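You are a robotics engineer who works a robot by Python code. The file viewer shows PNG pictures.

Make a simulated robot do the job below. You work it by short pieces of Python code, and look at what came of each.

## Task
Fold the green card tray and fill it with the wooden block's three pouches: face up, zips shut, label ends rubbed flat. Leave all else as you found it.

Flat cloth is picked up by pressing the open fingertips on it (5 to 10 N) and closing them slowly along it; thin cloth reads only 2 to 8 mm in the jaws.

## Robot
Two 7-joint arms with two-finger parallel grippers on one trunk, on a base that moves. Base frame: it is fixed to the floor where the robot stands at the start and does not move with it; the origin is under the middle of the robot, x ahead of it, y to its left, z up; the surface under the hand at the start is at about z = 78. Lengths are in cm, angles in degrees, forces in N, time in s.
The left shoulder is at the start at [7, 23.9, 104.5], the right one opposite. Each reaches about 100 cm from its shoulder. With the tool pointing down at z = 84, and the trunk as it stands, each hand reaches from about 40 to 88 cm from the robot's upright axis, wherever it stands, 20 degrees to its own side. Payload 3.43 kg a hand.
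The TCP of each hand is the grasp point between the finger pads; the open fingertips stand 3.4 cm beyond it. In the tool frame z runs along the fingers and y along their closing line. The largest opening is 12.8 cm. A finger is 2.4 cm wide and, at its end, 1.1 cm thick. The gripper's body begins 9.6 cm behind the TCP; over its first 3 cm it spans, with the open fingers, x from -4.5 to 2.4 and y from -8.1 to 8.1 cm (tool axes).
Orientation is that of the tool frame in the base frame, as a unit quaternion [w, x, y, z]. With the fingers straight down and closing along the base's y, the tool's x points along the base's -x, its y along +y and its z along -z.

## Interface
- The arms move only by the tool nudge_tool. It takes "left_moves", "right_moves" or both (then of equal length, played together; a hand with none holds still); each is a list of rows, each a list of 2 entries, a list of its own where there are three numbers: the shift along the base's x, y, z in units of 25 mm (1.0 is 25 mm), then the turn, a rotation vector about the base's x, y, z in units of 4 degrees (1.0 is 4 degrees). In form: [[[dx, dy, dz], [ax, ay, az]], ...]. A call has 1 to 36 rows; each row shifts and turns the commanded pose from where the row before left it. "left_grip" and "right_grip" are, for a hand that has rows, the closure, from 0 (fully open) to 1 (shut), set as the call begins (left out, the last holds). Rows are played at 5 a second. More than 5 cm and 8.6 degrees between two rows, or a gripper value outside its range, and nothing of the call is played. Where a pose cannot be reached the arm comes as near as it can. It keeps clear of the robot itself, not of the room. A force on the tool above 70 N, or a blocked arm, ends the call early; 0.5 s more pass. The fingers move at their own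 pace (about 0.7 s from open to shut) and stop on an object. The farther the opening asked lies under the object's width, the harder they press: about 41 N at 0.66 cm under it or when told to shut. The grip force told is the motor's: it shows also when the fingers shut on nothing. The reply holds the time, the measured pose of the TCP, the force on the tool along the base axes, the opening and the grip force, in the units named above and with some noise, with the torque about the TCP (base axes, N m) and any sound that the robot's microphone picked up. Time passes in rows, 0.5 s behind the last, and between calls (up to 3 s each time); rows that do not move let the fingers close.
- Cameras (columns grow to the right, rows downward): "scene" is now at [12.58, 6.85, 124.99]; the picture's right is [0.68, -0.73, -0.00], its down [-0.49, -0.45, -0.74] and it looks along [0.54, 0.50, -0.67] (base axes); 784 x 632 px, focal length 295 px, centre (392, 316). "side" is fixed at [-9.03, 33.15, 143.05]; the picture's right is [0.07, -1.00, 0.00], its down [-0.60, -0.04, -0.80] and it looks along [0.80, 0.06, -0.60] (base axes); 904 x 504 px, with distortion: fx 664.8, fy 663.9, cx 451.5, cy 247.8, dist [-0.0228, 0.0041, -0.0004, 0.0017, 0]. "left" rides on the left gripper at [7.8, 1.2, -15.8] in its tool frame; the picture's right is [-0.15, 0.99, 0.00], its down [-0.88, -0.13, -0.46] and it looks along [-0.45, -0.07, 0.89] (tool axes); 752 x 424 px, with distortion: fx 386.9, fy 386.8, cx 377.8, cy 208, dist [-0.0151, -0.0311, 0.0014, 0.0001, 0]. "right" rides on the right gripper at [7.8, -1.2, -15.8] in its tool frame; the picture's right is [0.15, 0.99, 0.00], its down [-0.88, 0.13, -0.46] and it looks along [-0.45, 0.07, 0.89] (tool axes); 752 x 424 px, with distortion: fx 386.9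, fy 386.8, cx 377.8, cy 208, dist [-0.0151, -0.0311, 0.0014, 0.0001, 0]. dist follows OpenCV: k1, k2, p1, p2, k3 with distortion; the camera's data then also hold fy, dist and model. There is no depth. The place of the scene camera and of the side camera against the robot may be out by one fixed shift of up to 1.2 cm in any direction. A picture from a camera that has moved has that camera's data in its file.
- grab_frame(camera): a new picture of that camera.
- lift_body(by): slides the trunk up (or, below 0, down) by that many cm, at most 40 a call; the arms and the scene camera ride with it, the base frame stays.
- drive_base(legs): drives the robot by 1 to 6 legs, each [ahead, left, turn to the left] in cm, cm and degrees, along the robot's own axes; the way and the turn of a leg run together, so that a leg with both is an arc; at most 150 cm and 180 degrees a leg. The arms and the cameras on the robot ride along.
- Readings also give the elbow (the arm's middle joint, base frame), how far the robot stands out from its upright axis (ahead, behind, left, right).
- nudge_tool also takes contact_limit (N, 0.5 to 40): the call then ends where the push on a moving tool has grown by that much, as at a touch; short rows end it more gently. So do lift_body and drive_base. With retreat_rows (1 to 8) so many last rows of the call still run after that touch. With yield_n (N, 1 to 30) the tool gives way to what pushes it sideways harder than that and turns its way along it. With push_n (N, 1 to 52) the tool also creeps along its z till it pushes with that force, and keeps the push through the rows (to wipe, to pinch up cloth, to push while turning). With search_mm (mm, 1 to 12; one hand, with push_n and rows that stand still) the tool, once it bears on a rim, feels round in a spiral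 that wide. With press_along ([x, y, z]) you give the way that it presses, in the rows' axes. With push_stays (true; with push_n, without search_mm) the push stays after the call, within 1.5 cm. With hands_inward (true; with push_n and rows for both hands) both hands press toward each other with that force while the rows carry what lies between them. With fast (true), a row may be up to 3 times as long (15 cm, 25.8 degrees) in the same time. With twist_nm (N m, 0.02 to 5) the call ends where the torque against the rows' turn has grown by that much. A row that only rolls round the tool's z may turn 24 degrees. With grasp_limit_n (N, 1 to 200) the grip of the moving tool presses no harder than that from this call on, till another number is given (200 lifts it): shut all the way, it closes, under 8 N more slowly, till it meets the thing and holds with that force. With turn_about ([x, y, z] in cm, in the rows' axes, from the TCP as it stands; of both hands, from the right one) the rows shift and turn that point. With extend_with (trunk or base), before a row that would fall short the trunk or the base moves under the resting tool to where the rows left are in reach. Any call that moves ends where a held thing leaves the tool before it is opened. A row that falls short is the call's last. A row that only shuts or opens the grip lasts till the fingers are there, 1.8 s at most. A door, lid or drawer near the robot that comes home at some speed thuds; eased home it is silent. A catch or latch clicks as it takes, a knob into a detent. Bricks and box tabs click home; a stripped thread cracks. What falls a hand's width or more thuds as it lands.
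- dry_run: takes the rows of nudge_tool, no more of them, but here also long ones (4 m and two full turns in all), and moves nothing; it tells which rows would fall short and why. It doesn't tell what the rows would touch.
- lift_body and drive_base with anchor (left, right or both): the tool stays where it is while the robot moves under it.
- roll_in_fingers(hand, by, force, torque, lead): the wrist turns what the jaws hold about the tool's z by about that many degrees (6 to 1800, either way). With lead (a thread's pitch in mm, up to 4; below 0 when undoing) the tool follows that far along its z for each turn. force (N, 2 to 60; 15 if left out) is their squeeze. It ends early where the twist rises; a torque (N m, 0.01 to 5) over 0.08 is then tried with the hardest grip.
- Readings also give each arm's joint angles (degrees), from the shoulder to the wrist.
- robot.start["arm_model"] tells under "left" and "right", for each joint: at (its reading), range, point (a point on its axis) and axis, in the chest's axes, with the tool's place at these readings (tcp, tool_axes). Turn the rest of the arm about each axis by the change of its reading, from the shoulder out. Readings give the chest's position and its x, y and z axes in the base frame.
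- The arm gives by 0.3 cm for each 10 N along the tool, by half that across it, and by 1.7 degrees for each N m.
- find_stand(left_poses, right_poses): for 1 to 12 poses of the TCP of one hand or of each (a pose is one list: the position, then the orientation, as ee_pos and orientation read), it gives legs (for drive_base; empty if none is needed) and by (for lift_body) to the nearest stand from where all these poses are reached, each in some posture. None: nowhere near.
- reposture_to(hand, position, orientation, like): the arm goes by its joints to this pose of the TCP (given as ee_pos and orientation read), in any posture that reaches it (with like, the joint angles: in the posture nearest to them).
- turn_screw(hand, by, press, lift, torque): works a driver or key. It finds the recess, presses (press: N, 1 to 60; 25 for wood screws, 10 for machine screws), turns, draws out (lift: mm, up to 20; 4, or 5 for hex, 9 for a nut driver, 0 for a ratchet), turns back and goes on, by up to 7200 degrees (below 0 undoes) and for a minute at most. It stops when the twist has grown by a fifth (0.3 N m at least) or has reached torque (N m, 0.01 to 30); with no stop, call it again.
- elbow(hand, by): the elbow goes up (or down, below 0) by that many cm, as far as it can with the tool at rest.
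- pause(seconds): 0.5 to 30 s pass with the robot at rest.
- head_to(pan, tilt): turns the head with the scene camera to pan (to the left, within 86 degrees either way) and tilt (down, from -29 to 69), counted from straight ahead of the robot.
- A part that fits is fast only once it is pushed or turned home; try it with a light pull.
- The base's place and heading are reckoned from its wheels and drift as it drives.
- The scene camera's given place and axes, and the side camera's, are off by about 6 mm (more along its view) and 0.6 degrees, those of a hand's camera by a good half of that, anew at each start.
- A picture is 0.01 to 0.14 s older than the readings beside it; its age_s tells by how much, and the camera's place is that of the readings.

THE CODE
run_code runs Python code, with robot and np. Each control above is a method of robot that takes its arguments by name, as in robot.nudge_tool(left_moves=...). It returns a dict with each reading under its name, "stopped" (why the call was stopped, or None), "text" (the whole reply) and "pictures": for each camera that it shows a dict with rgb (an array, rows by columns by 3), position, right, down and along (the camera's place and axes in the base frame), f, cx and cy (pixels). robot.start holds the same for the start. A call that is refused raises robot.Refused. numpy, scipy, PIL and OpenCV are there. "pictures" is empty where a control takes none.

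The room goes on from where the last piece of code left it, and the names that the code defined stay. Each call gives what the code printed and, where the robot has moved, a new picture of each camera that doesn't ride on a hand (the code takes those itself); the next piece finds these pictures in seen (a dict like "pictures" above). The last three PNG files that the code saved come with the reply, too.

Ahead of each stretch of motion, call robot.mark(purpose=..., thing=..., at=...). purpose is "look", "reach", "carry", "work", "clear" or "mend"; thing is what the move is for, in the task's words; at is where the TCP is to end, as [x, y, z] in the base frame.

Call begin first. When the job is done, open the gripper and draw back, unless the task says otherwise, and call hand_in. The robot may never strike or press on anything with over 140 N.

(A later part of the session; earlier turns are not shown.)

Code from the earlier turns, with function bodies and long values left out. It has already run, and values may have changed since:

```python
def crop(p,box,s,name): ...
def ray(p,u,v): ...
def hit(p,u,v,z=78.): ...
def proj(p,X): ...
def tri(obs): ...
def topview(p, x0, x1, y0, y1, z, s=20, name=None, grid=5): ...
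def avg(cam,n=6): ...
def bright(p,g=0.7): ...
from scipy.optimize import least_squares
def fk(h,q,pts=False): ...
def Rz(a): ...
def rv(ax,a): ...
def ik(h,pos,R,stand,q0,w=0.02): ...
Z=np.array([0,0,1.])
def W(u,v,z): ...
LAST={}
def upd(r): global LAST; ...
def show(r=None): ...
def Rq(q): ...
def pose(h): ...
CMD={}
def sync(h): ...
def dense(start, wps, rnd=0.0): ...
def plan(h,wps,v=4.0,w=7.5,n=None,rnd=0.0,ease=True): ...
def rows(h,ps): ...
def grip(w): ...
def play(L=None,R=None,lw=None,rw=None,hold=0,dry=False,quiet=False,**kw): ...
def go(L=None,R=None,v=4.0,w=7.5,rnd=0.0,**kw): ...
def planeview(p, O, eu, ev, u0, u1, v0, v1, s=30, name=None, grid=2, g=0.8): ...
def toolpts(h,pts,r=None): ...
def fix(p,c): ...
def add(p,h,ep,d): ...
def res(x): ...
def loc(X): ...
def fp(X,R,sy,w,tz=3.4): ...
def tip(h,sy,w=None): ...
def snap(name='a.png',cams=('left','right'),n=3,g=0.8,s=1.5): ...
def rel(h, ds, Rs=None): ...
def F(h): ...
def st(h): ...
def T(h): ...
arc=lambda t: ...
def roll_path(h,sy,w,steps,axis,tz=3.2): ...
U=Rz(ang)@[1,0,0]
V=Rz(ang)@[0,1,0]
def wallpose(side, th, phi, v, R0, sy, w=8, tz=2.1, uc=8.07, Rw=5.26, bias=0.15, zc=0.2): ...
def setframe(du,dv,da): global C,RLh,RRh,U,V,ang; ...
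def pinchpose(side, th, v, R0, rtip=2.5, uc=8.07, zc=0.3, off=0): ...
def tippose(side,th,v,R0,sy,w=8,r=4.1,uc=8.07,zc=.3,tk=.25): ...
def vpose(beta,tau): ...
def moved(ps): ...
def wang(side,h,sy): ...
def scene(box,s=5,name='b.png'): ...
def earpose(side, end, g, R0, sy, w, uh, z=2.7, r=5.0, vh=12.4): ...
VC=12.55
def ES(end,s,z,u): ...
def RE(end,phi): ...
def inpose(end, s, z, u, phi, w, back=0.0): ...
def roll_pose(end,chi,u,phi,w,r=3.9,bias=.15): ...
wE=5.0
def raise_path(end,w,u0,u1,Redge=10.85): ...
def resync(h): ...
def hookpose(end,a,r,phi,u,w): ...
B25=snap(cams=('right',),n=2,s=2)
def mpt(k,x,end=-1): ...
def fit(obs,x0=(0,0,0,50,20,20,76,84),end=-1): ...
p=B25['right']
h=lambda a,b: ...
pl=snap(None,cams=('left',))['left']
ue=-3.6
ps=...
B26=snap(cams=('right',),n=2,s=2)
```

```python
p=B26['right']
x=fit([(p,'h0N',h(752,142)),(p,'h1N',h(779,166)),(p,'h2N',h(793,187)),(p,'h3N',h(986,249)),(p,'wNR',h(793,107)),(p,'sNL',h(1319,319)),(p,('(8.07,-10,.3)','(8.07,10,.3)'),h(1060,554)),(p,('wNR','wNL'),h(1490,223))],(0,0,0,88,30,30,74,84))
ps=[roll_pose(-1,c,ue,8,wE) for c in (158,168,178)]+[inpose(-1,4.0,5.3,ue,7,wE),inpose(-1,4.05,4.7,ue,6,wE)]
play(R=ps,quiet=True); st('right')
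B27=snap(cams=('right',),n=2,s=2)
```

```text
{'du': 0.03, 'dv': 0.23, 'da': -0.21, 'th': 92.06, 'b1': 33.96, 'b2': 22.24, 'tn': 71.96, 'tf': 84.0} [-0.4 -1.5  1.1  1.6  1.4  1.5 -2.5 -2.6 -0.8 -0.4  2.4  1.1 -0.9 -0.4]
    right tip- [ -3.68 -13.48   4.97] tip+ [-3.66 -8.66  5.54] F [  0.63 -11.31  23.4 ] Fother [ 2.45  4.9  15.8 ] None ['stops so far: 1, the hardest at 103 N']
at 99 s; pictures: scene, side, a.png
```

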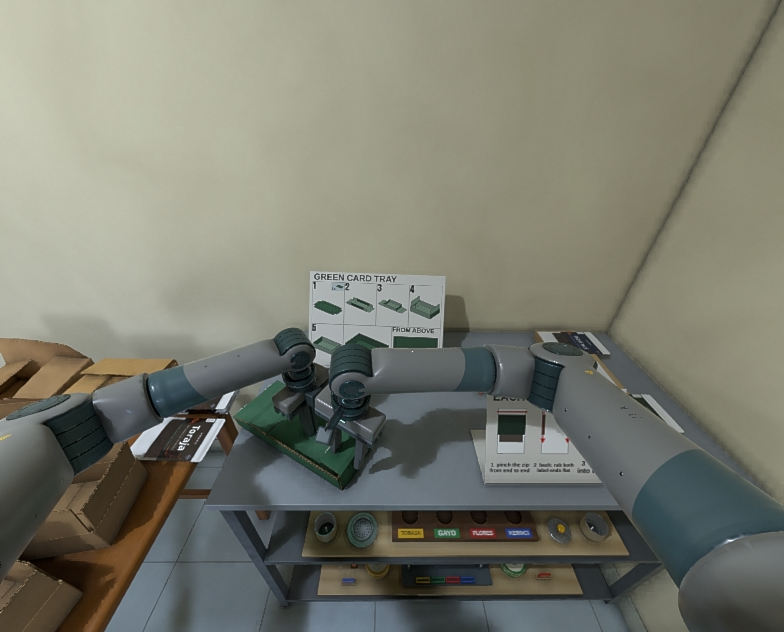

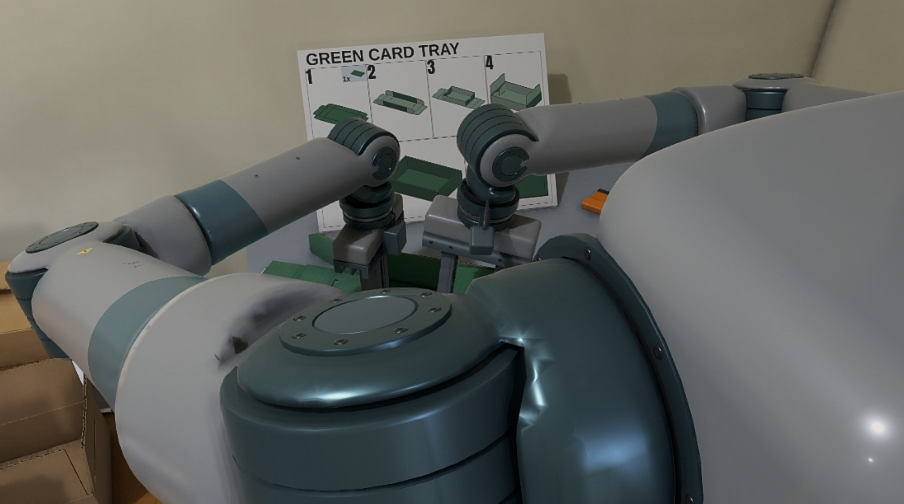

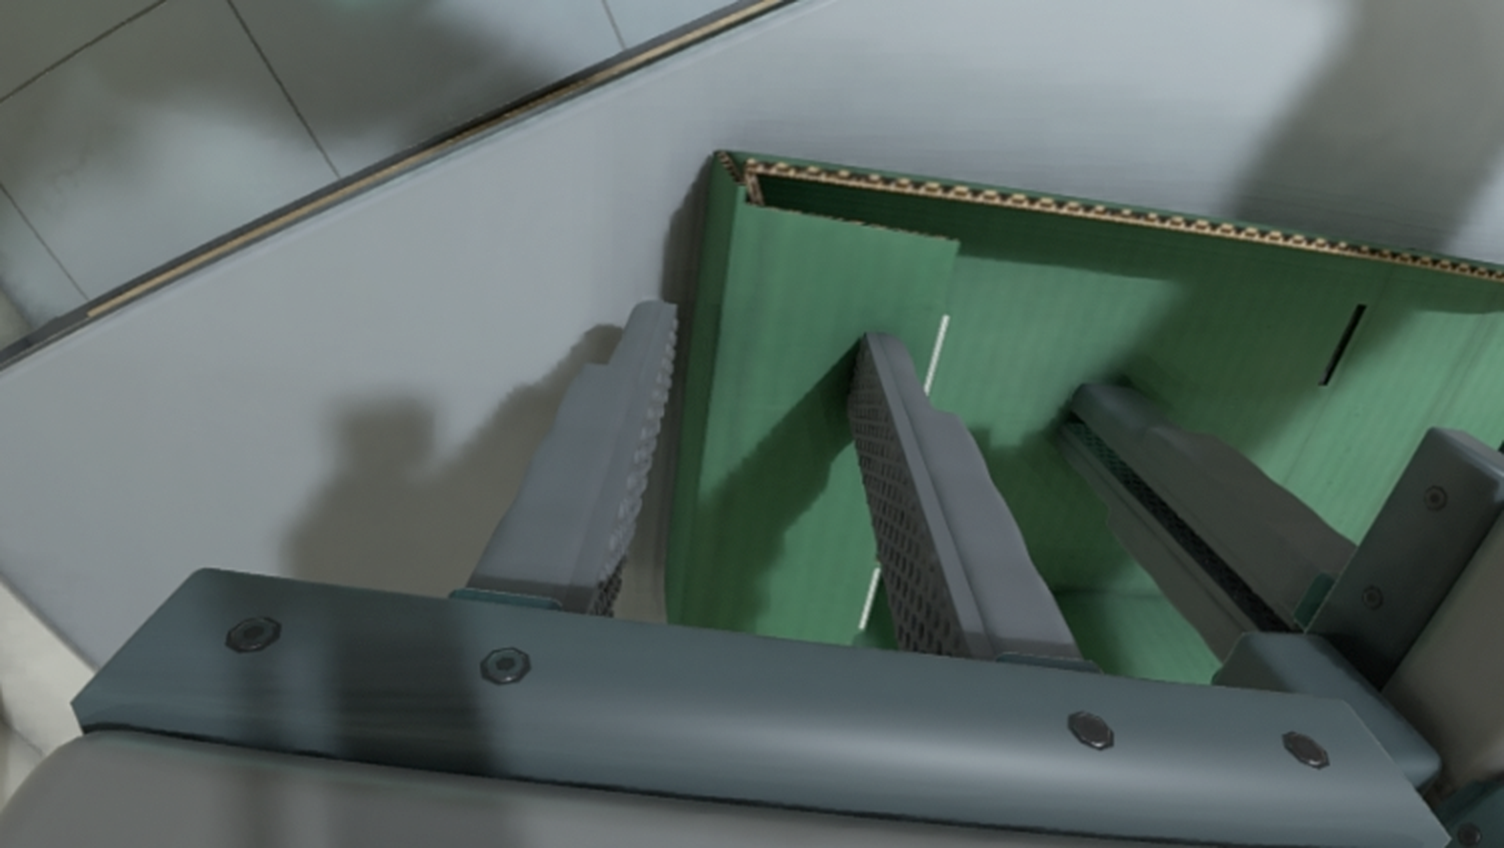

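```python
p=B27['right']; print(T('right'))
x=fit([(p,'h0N',h(717,152)),(p,'h1N',h(741,184)),(p,'h2N',h(760,207)),(p,'h3N',h(958,241)),(p,'wNR',h(750,167)),(p,'sNL',h(1344,345)),(p,('(8.07,-10,.3)','(8.07,10,.3)'),h(1080,592)),(p,('wNR','wNL'),h(1490,271))],(0,0,0,90,50,50,88,88))
crop(bright(p,.7),(330,55,450,145),11,'a.png')
sc=scene((290,410,400,505),12)
pl=snap(None,cams=('left',))['left']
planeview(pl,W(0,0,5.5),U,V,-12,12,-6,16,40,'c.png',grid=1);
```

```text
[ 0.29 -0.    0.  ]
{'du': 0.04, 'dv': 0.26, 'da': 0.04, 'th': 92.05, 'b1': 47.06, 'b2': 40.76, 'tn': 84.01, 'tf': 88.0} [ 0.9 -1.5 -0.1  0.8  0.3  0.8 -0.5  0.6 -2.  -1.3  3.  -0.5 -0.6 -1.5]
at 99 s; pictures: a.png, b.png, c.png
```

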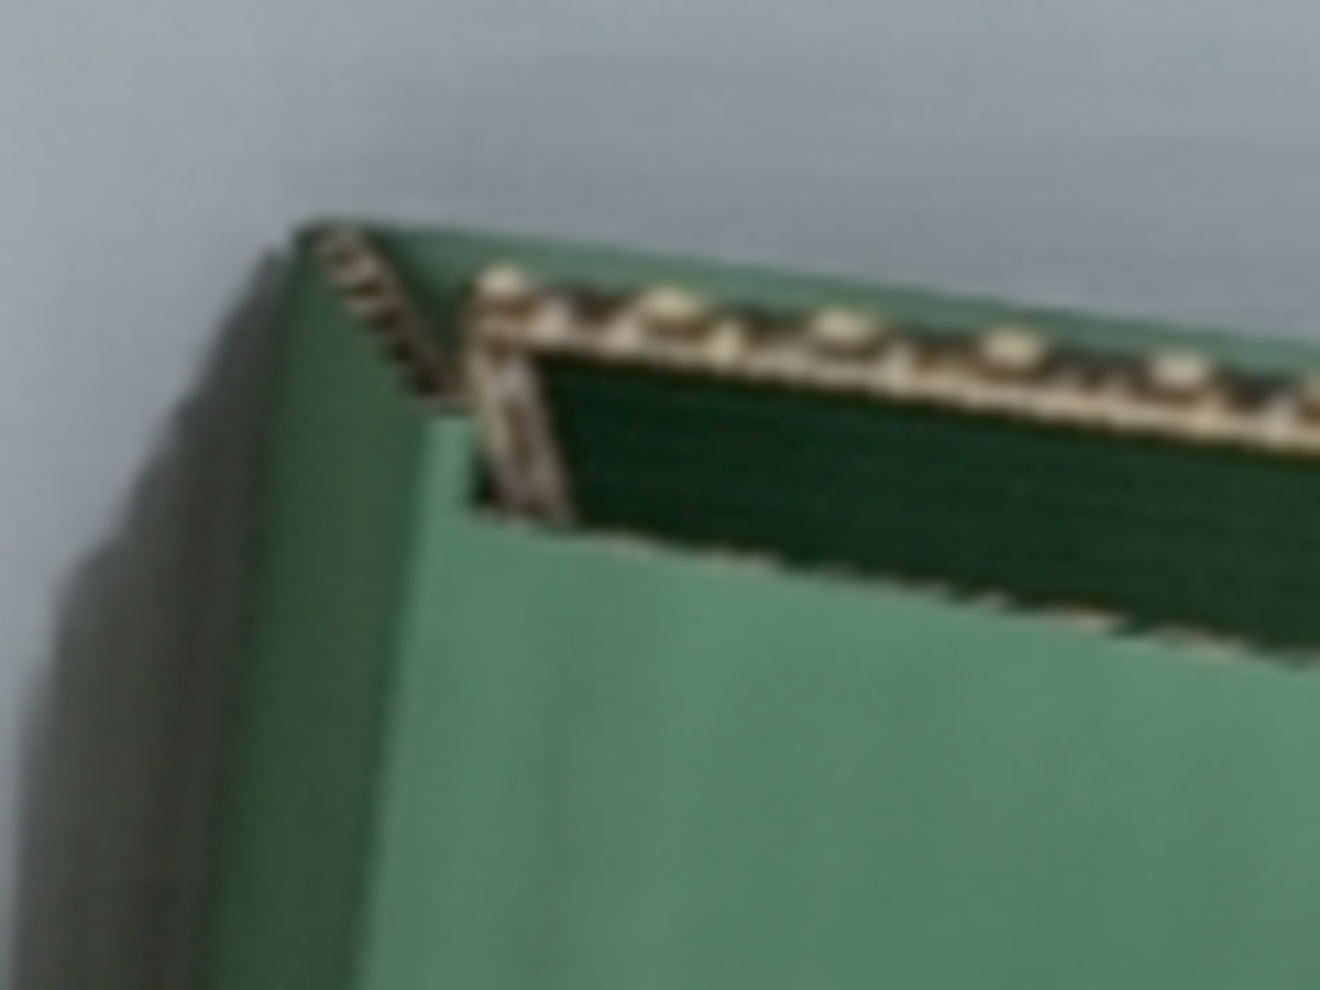

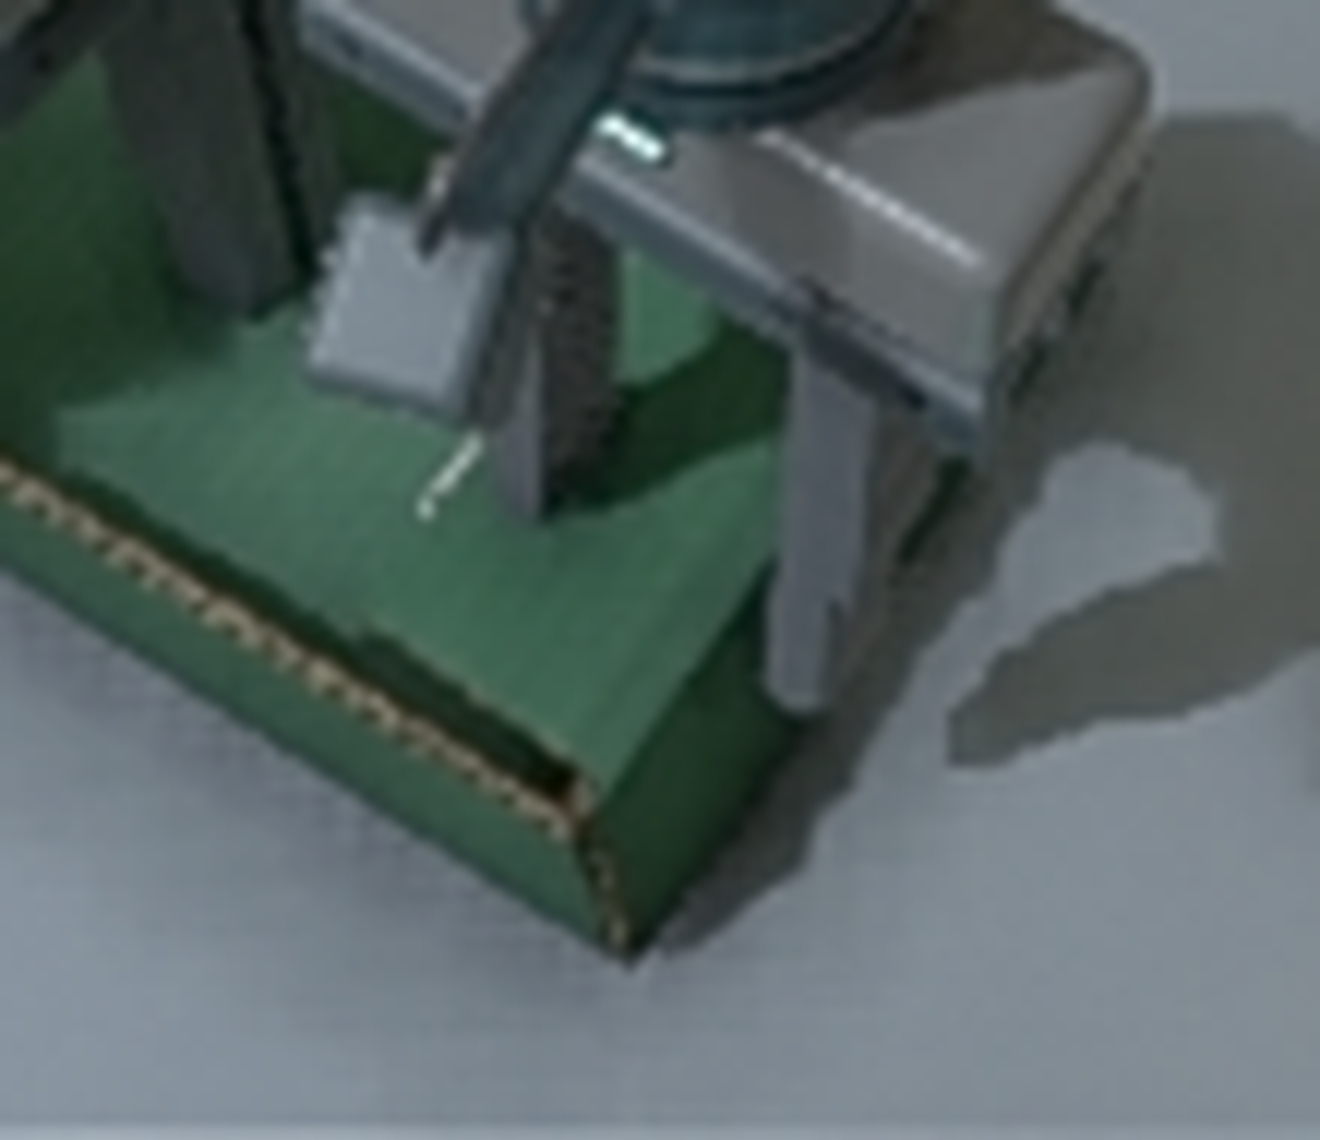

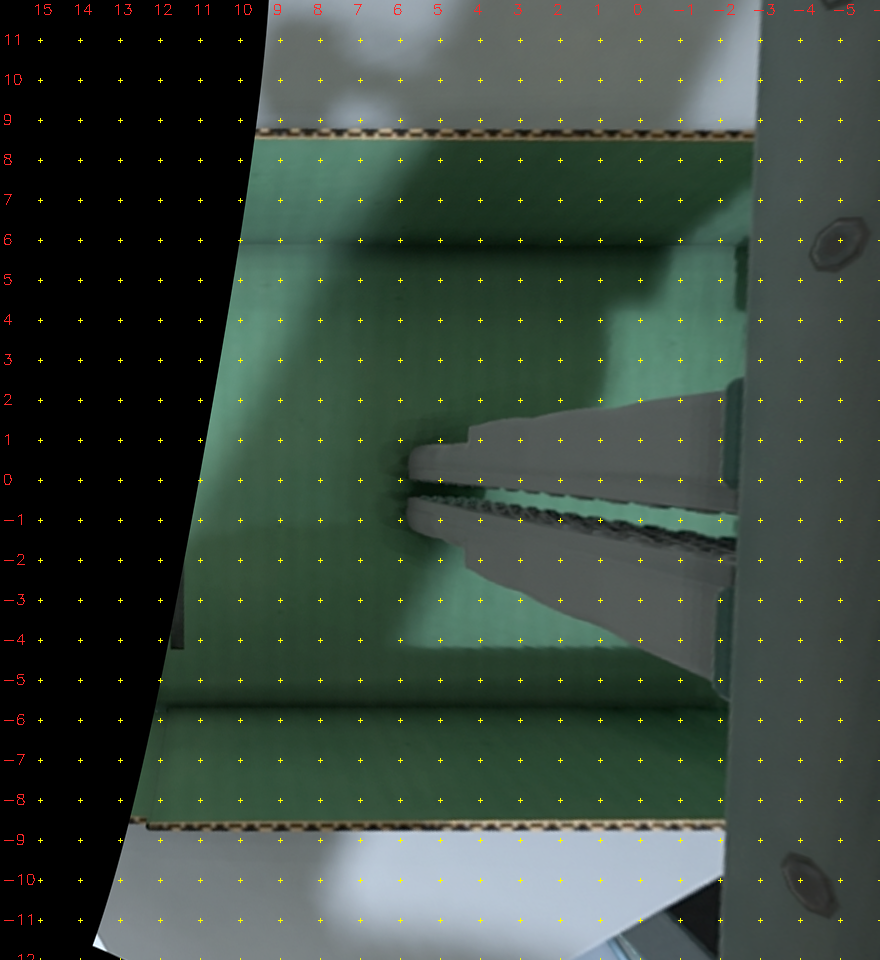

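```python
setframe(.03,.25,0)
play(R=rel('right',[(0,-.35,.15),(0,-.7,.2),(0,-.95,.2)]),hold=1,quiet=True); st('right')
B28=snap(cams=('right',),n=2,s=2)
```

```text
right tip- [ -3.7  -14.34   4.64] tip+ [-3.67 -9.41  5.22] F [-0.52  1.02  4.7 ] Fother [ 1.67 -0.67 17.5 ] None ['stops so far: 1, the hardest at 103 N']
at 100 s; pictures: scene, side, a.png
```

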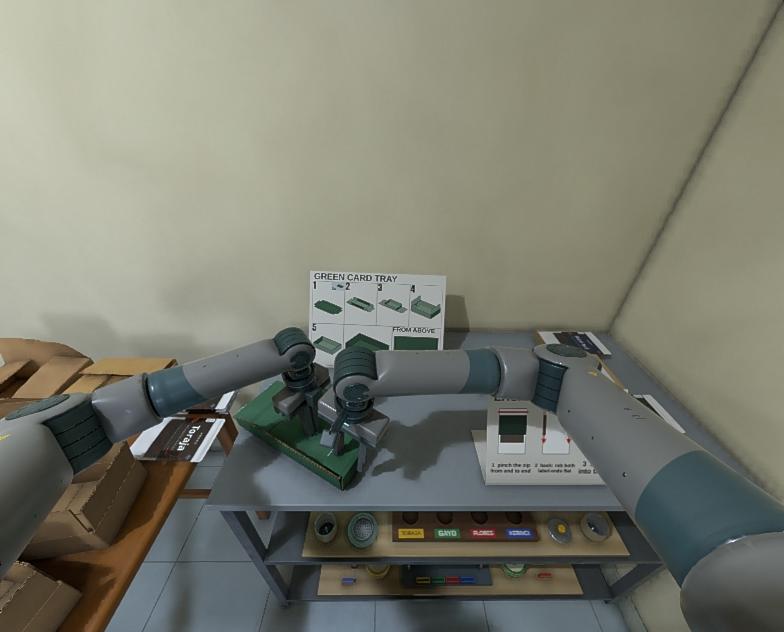

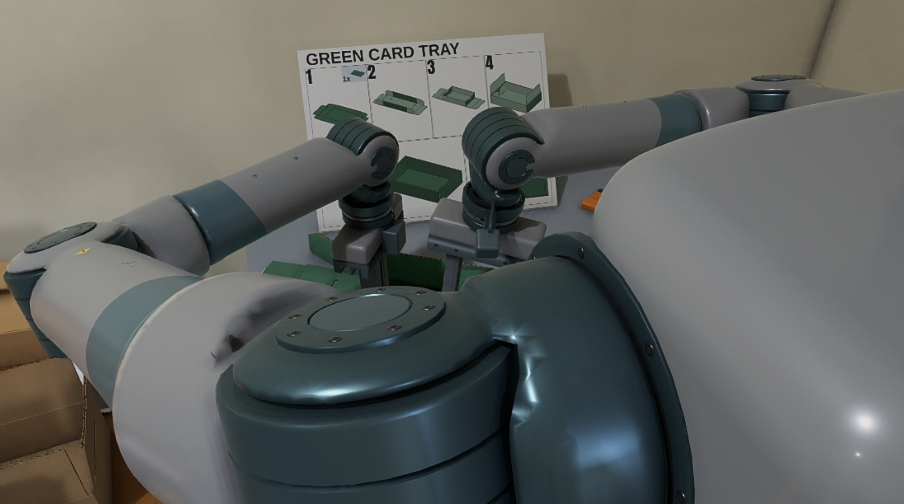

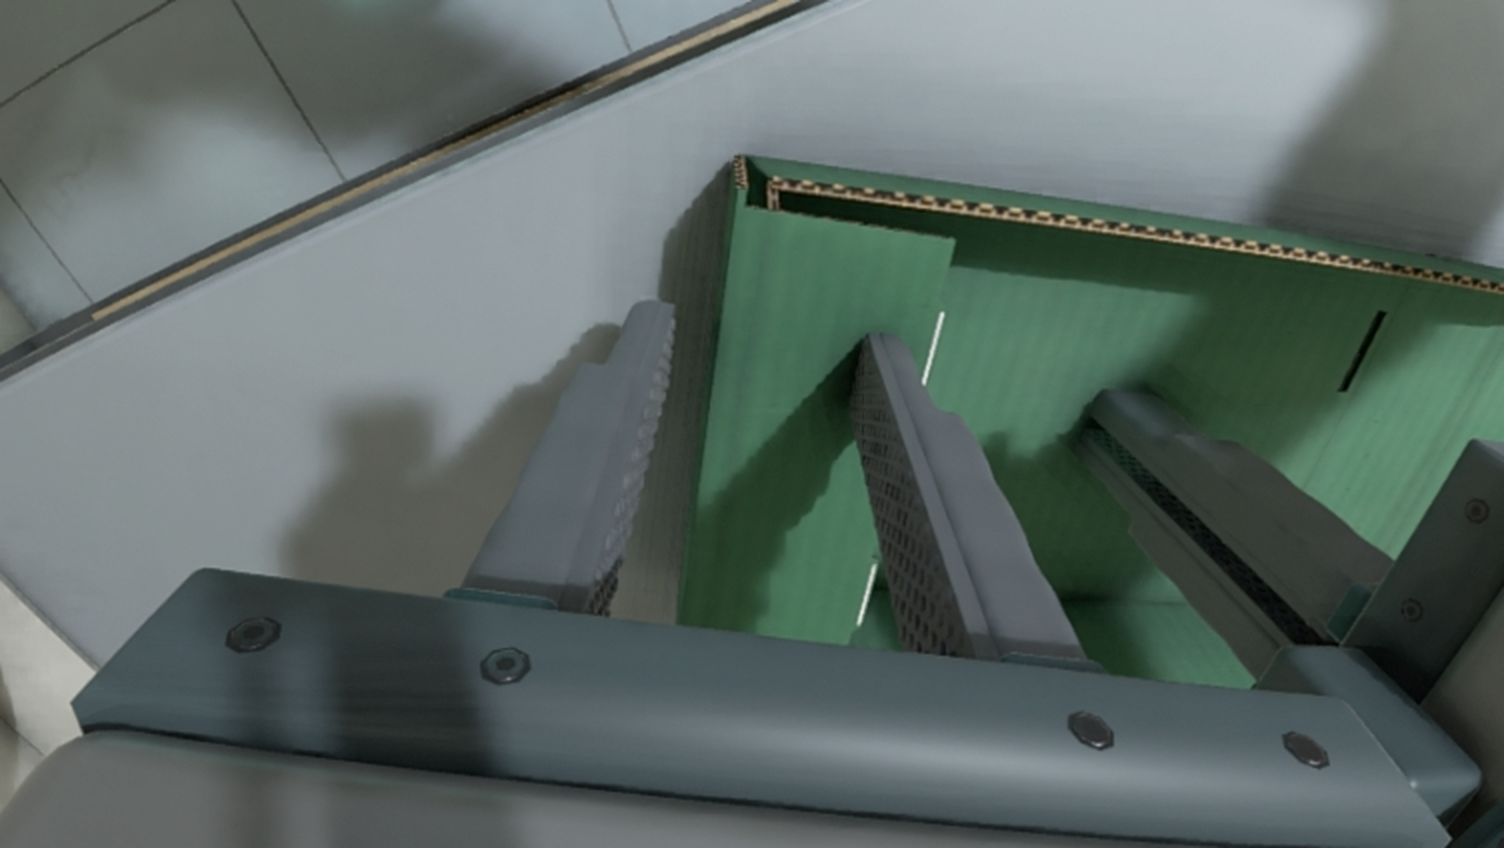

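```python
def stepin(h,end,w,pts,u,phi=3,**kw):
    ps=[inpose(end,s_,z_,u,phi,w) for s_,z_ in pts]
    a={'R':ps,'rw':w} if h=='right' else {'L':ps,'lw':w}
    play(quiet=True,**a,**kw); st(h); print('    w',LAST[h+'_gripper_width'],'g',LAST[h+'_grip_force'])
p,R=pose('right'); CMD['right']=(p-Z*.2,R)
robot.mark(purpose='work',thing='green card tray: press the right inner wall home',at=inpose(-1,.8,1.7,ue,0,1)[0].tolist())
stepin('right',-1,3.9,[(3.2,4.7),(3.2,4.2),(3.2,3.7),(3.15,3.3)],ue,phi=4)
B29=snap(cams=('right',),n=2,s=2)
```

```text
right tip- [ -3.68 -13.43   3.31] tip+ [-3.7  -9.56  3.57] F [-0.62  0.99  4.5 ] Fother [ 1.45  0.4  16.  ] None ['stops so far: 1, the hardest at 103 N']
    w 3.88 g 0.7
at 101 s; pictures: scene, side, a.png
```

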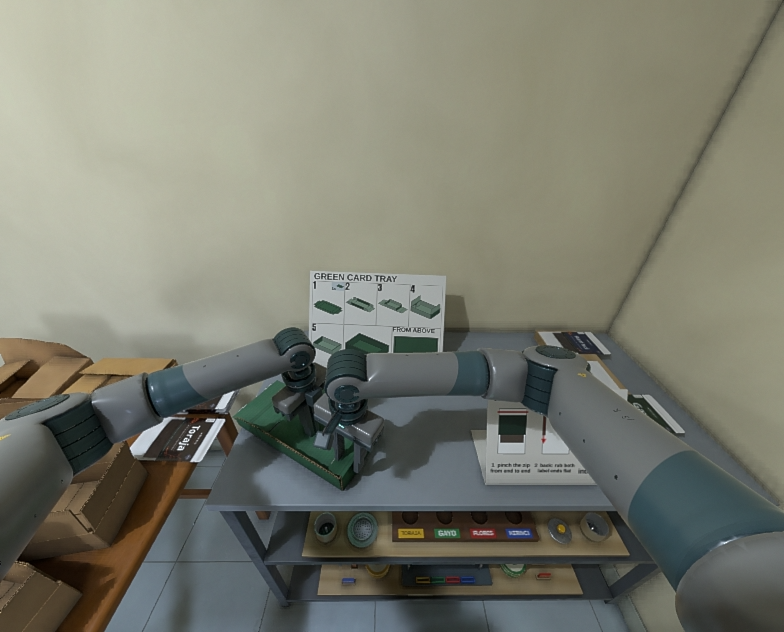

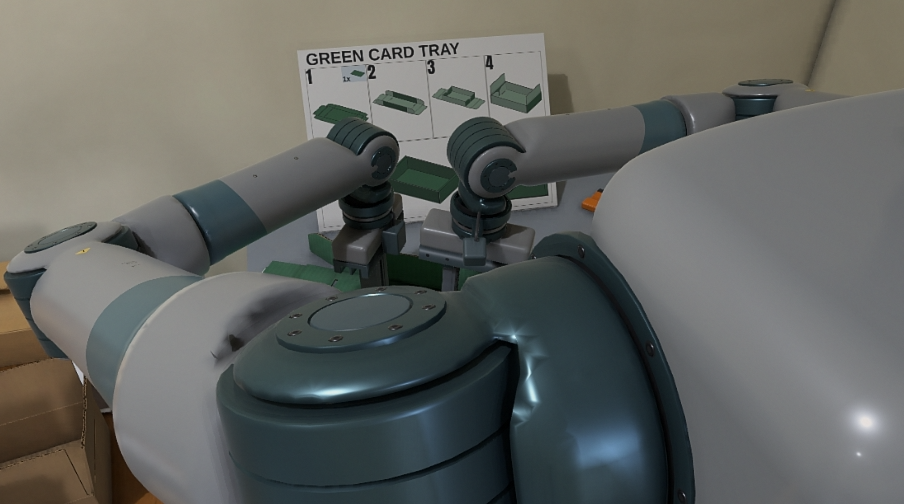

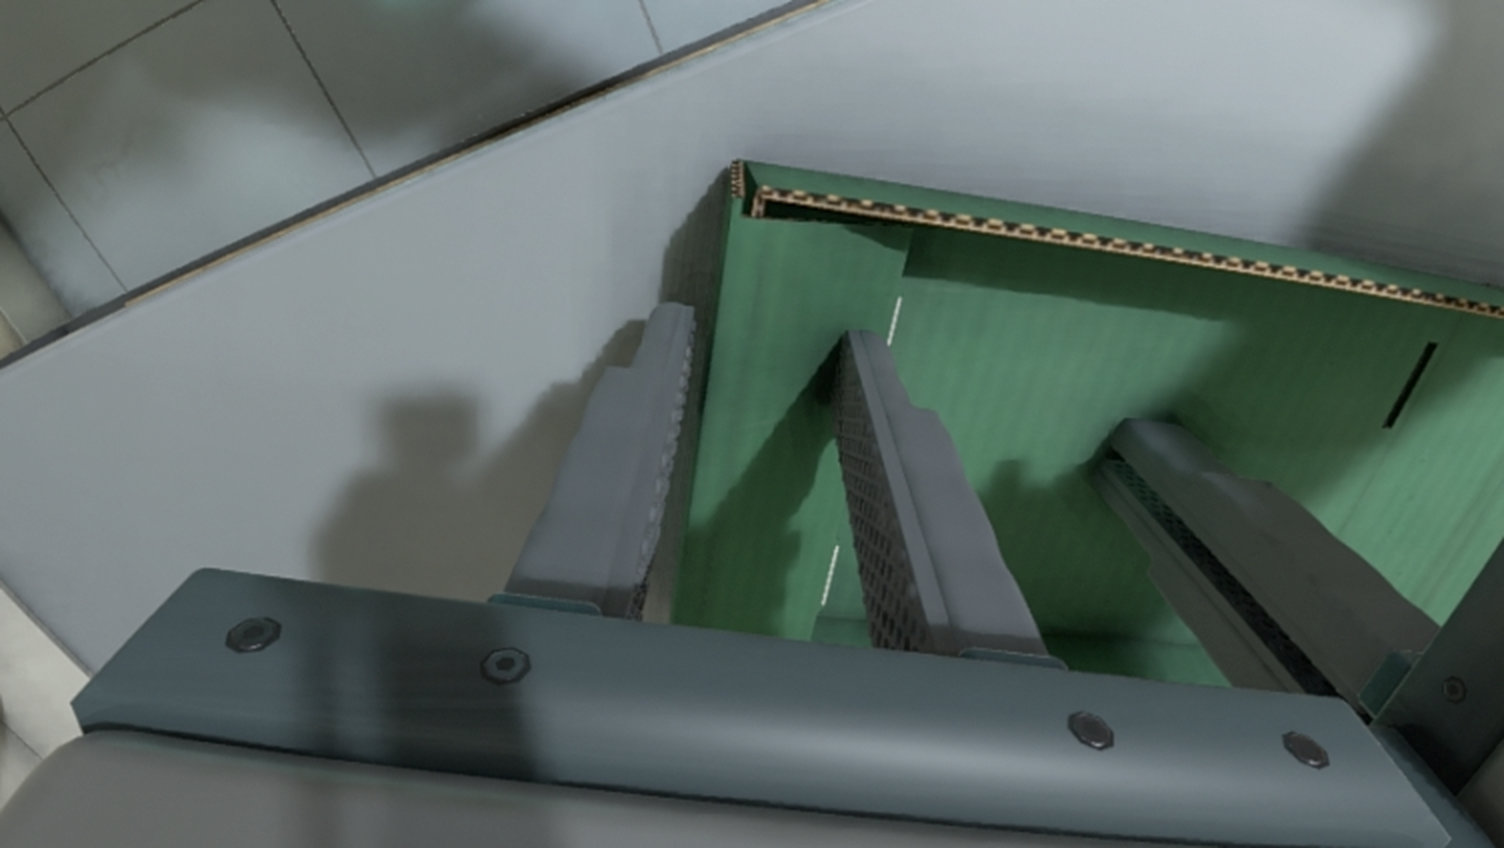

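```python
stepin('right',-1,2.9,[(2.6,2.8),(2.5,2.4)],ue,phi=2)
stepin('right',-1,1.9,[(1.7,2.0),(1.6,1.75)],ue,phi=0)
B30=snap(cams=('right',),n=2,s=2)
```

```text
right tip- [ -3.76 -13.08   2.37] tip+ [ -3.78 -10.13   2.45] F [-0.55  2.64  4.2 ] Fother [ 2.39 -0.21 16.5 ] None ['stops so far: 1, the hardest at 103 N']
    w 2.95 g 0.7
    right tip- [ -3.66 -12.89   2.23] tip+ [ -3.67 -10.77   2.23] F [-0.35 -0.28 14.2 ] Fother [ 2.52  1.14 14.9 ] None ['stops so far: 1, the hardest at 103 N']
    w 2.12 g 11.2
at 103 s; pictures: scene, side, a.png
```

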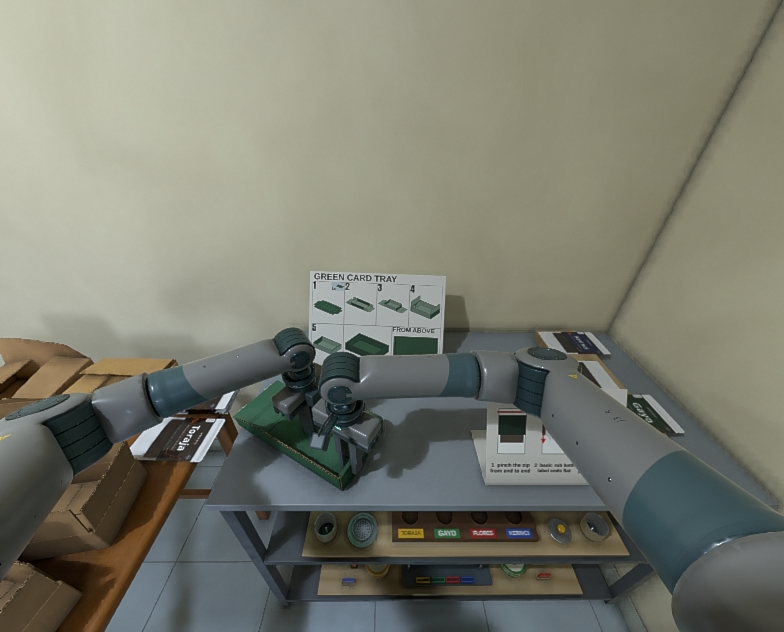

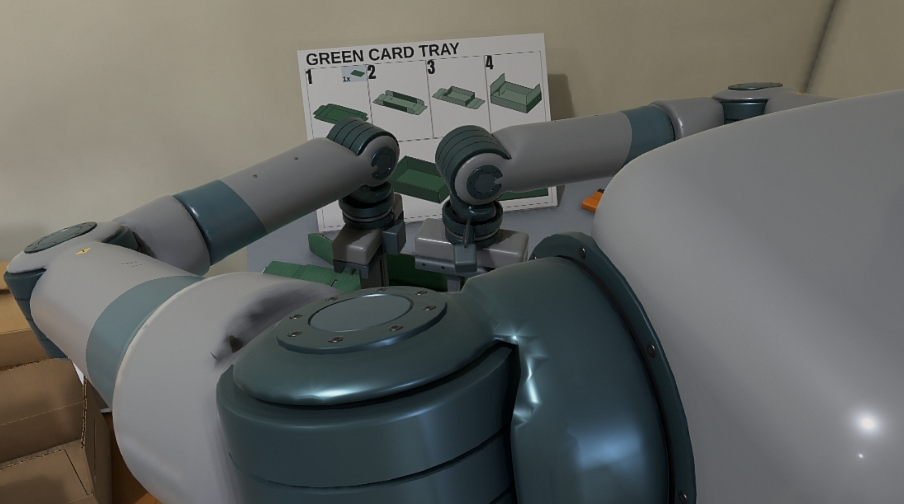

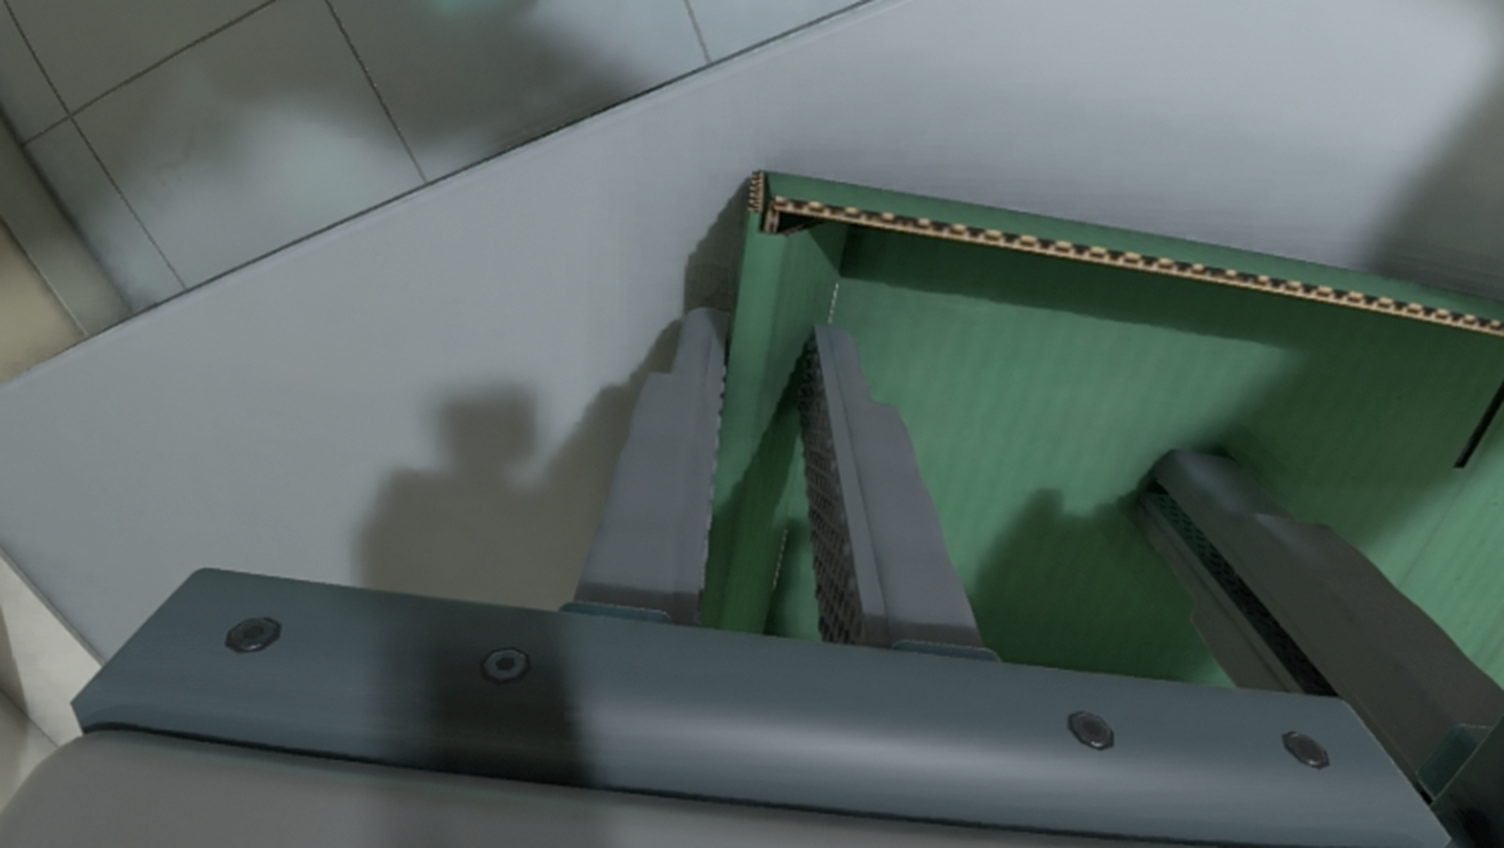

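```python
stepin('right',-1,1.4,[(1.25,2.15),(1.1,2.2)],ue,phi=0)
B31=snap(cams=('right',),n=2,s=2)
```

```text
right tip- [ -3.62 -12.89   2.53] tip+ [ -3.62 -11.23   2.54] F [0.04 1.75 4.5 ] Fother [ 1.96  0.41 15.6 ] None ['stops so far: 1, the hardest at 103 N']
    w 1.66 g 18.5
at 104 s; pictures: scene, side, a.png
```

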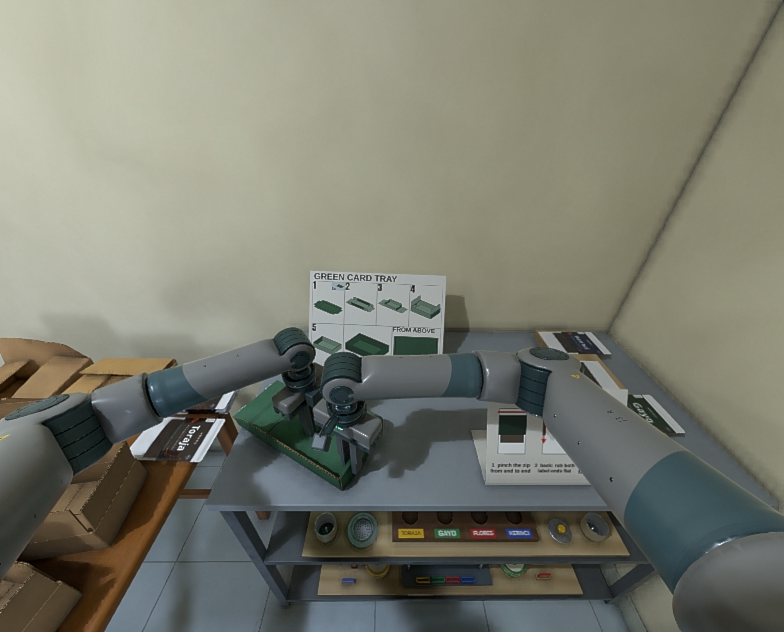

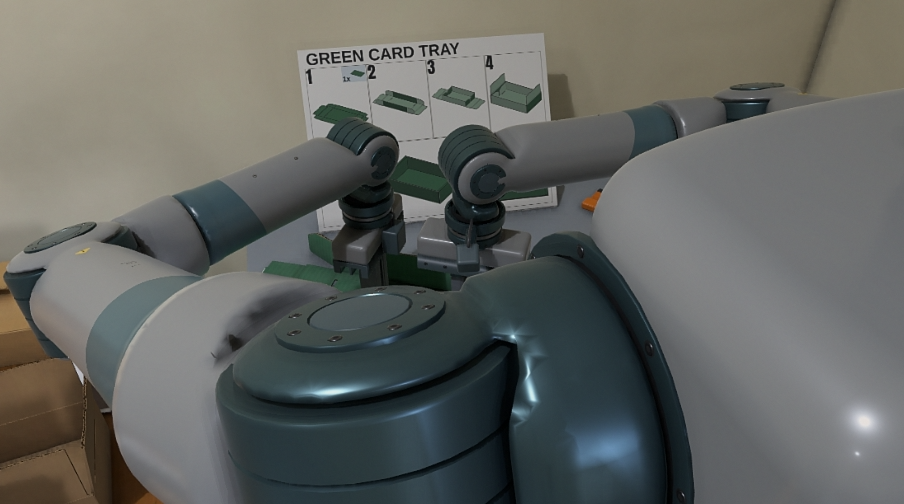

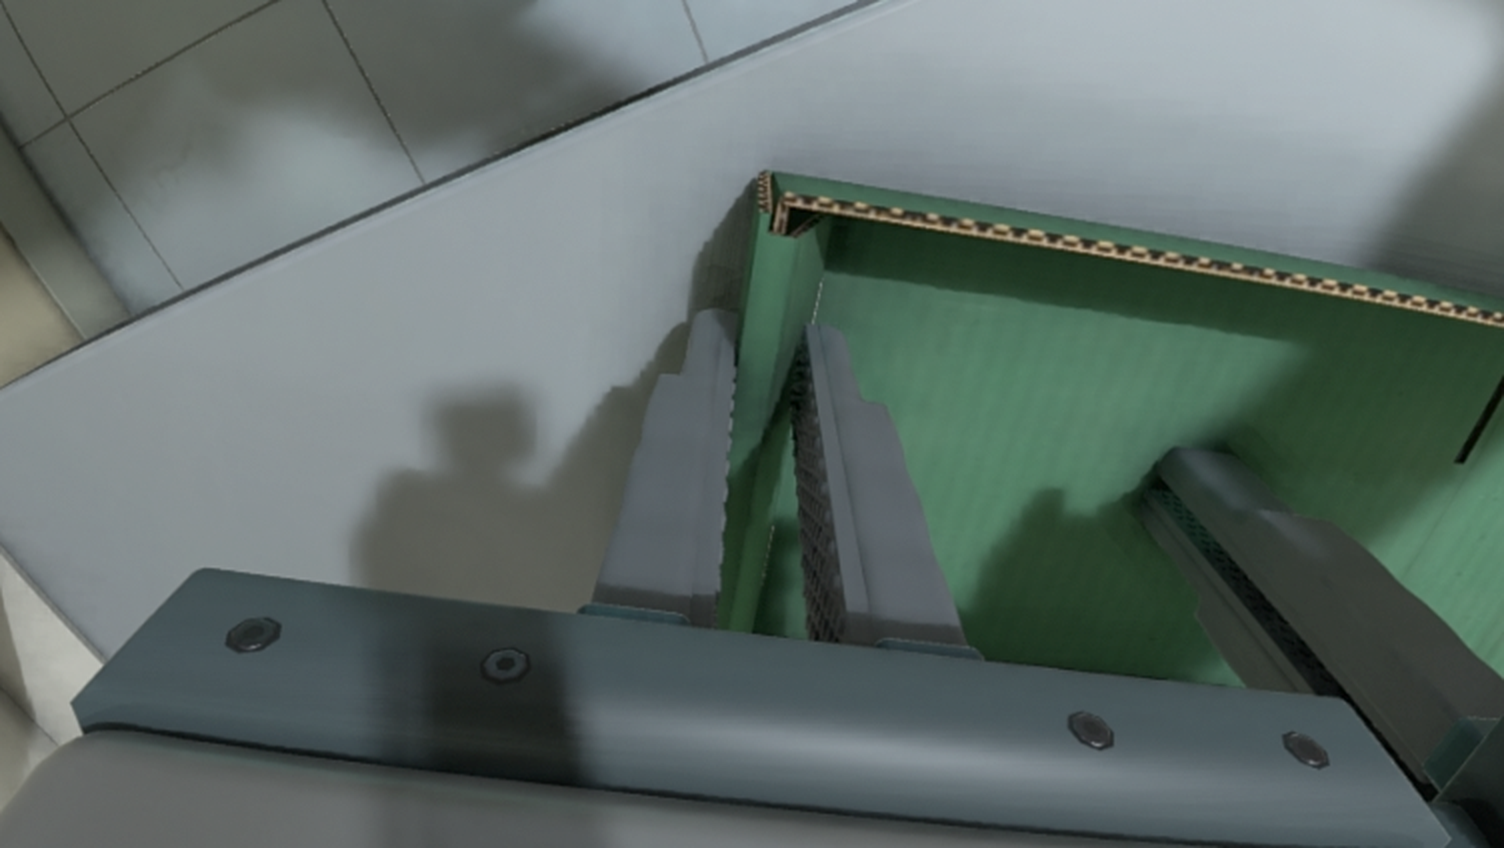

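```python
stepin('right',-1,0.6,[(.6,2.35),(.52,2.4),(.52,2.4)],ue,phi=0)
print(LAST['text'].split('head pan')[1])
B31=snap(cams=('right',),n=2,s=2)
```

```text
right tip- [ -3.65 -12.76   2.51] tip+ [ -3.65 -11.91   2.51] F [2.21 0.16 4.3 ] Fother [ 0.89 -0.33 18.4 ] None ['stops so far: 1, the hardest at 103 N']
    w 0.85 g 20.9
, tilt: [-5.0, 33.0]
stops so far: 1, the hardest at 103 N
at 105 s; pictures: scene, side, a.png
```

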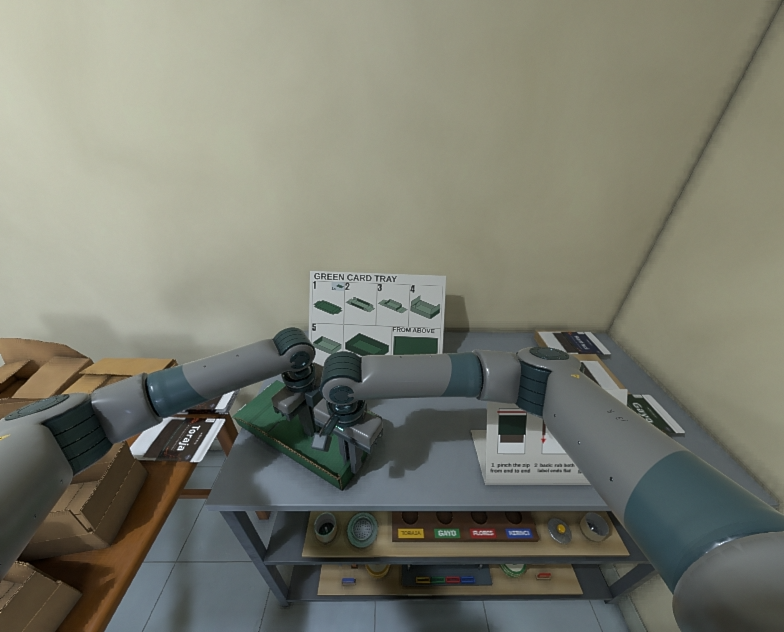

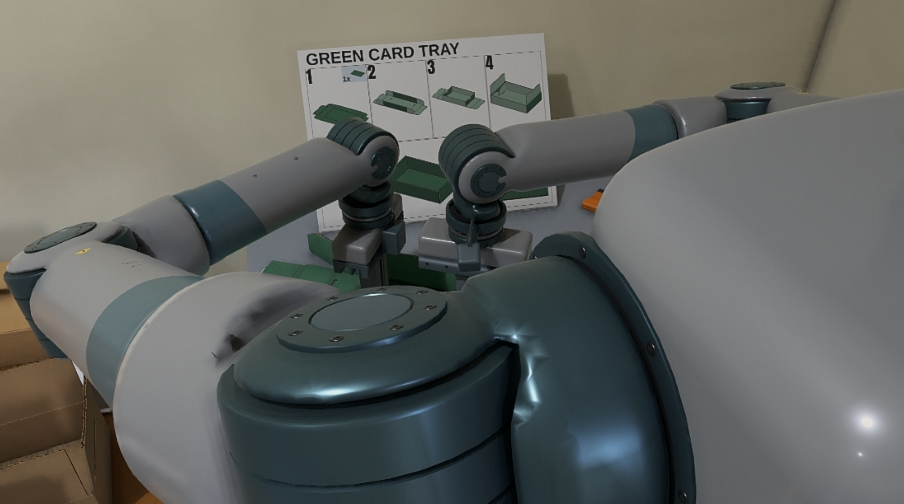

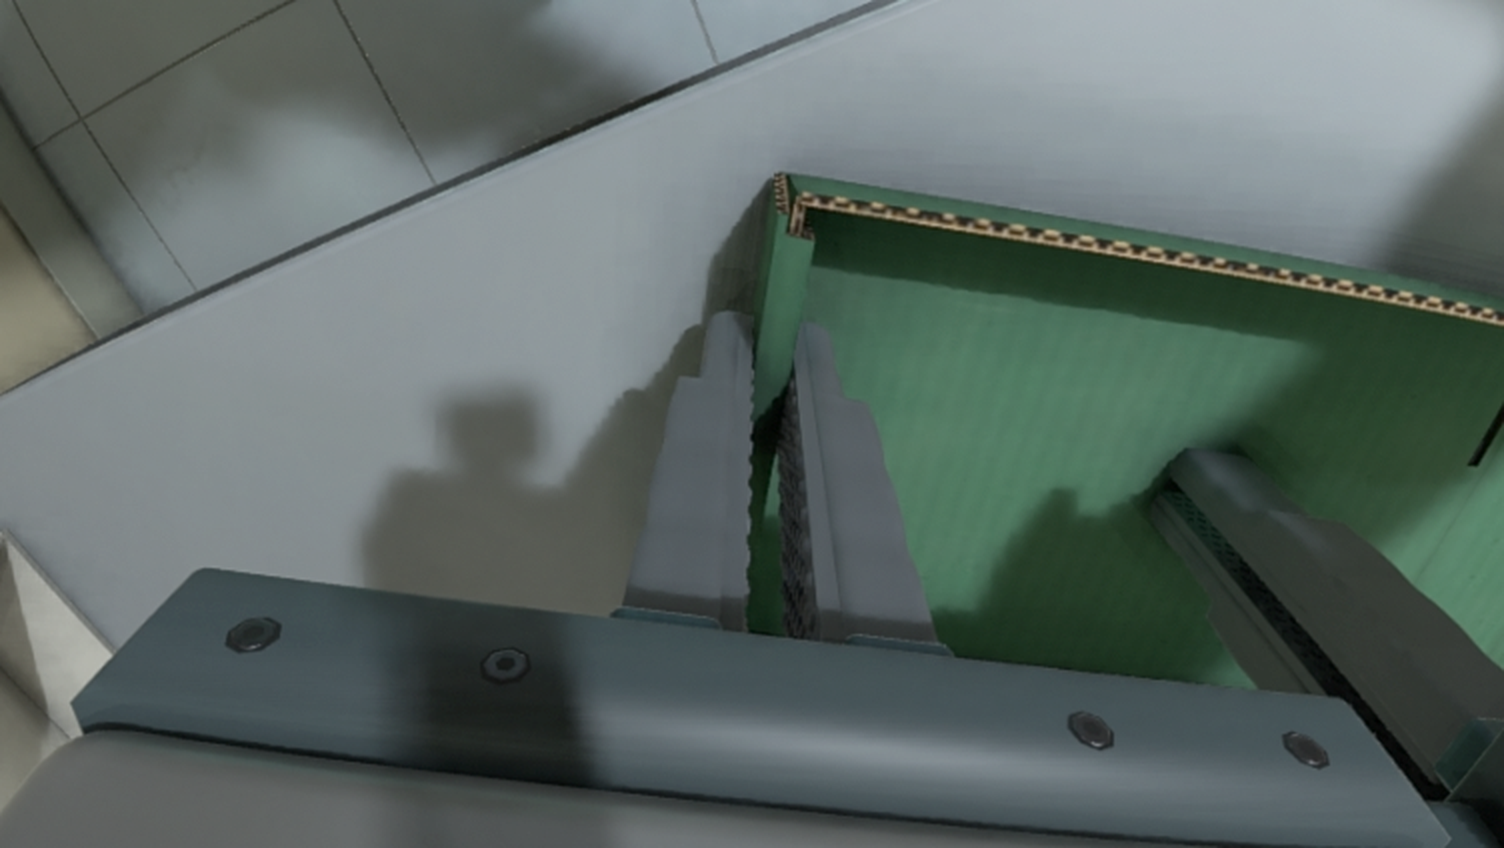

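```python
play(R=rel('right',[(0,0,-.3),(0,0,-.6),(0,0,-.9),(0,0,-1.2),(0,0,-1.4)]),rw=0.6,grasp_limit_n=12,quiet=True); st('right'); print(LAST['right_gripper_width'],LAST['right_grip_force'])
print(LAST['text'].split('head pan')[1])
B32=snap(cams=('right',),n=2,s=2)
```

```text
right tip- [ -3.68 -12.89   1.91] tip+ [ -3.68 -12.01   1.91] F [-3.3   0.64 24.2 ] Fother [ 3.6   0.85 15.8 ] None ['heard: click, click', 'stops so far: 1, the hardest at 103 N']
0.88 23.0
, tilt: [-5.0, 33.0]
heard: click, click
stops so far: 1, the hardest at 103 N
at 106 s; pictures: scene, side, a.png
```

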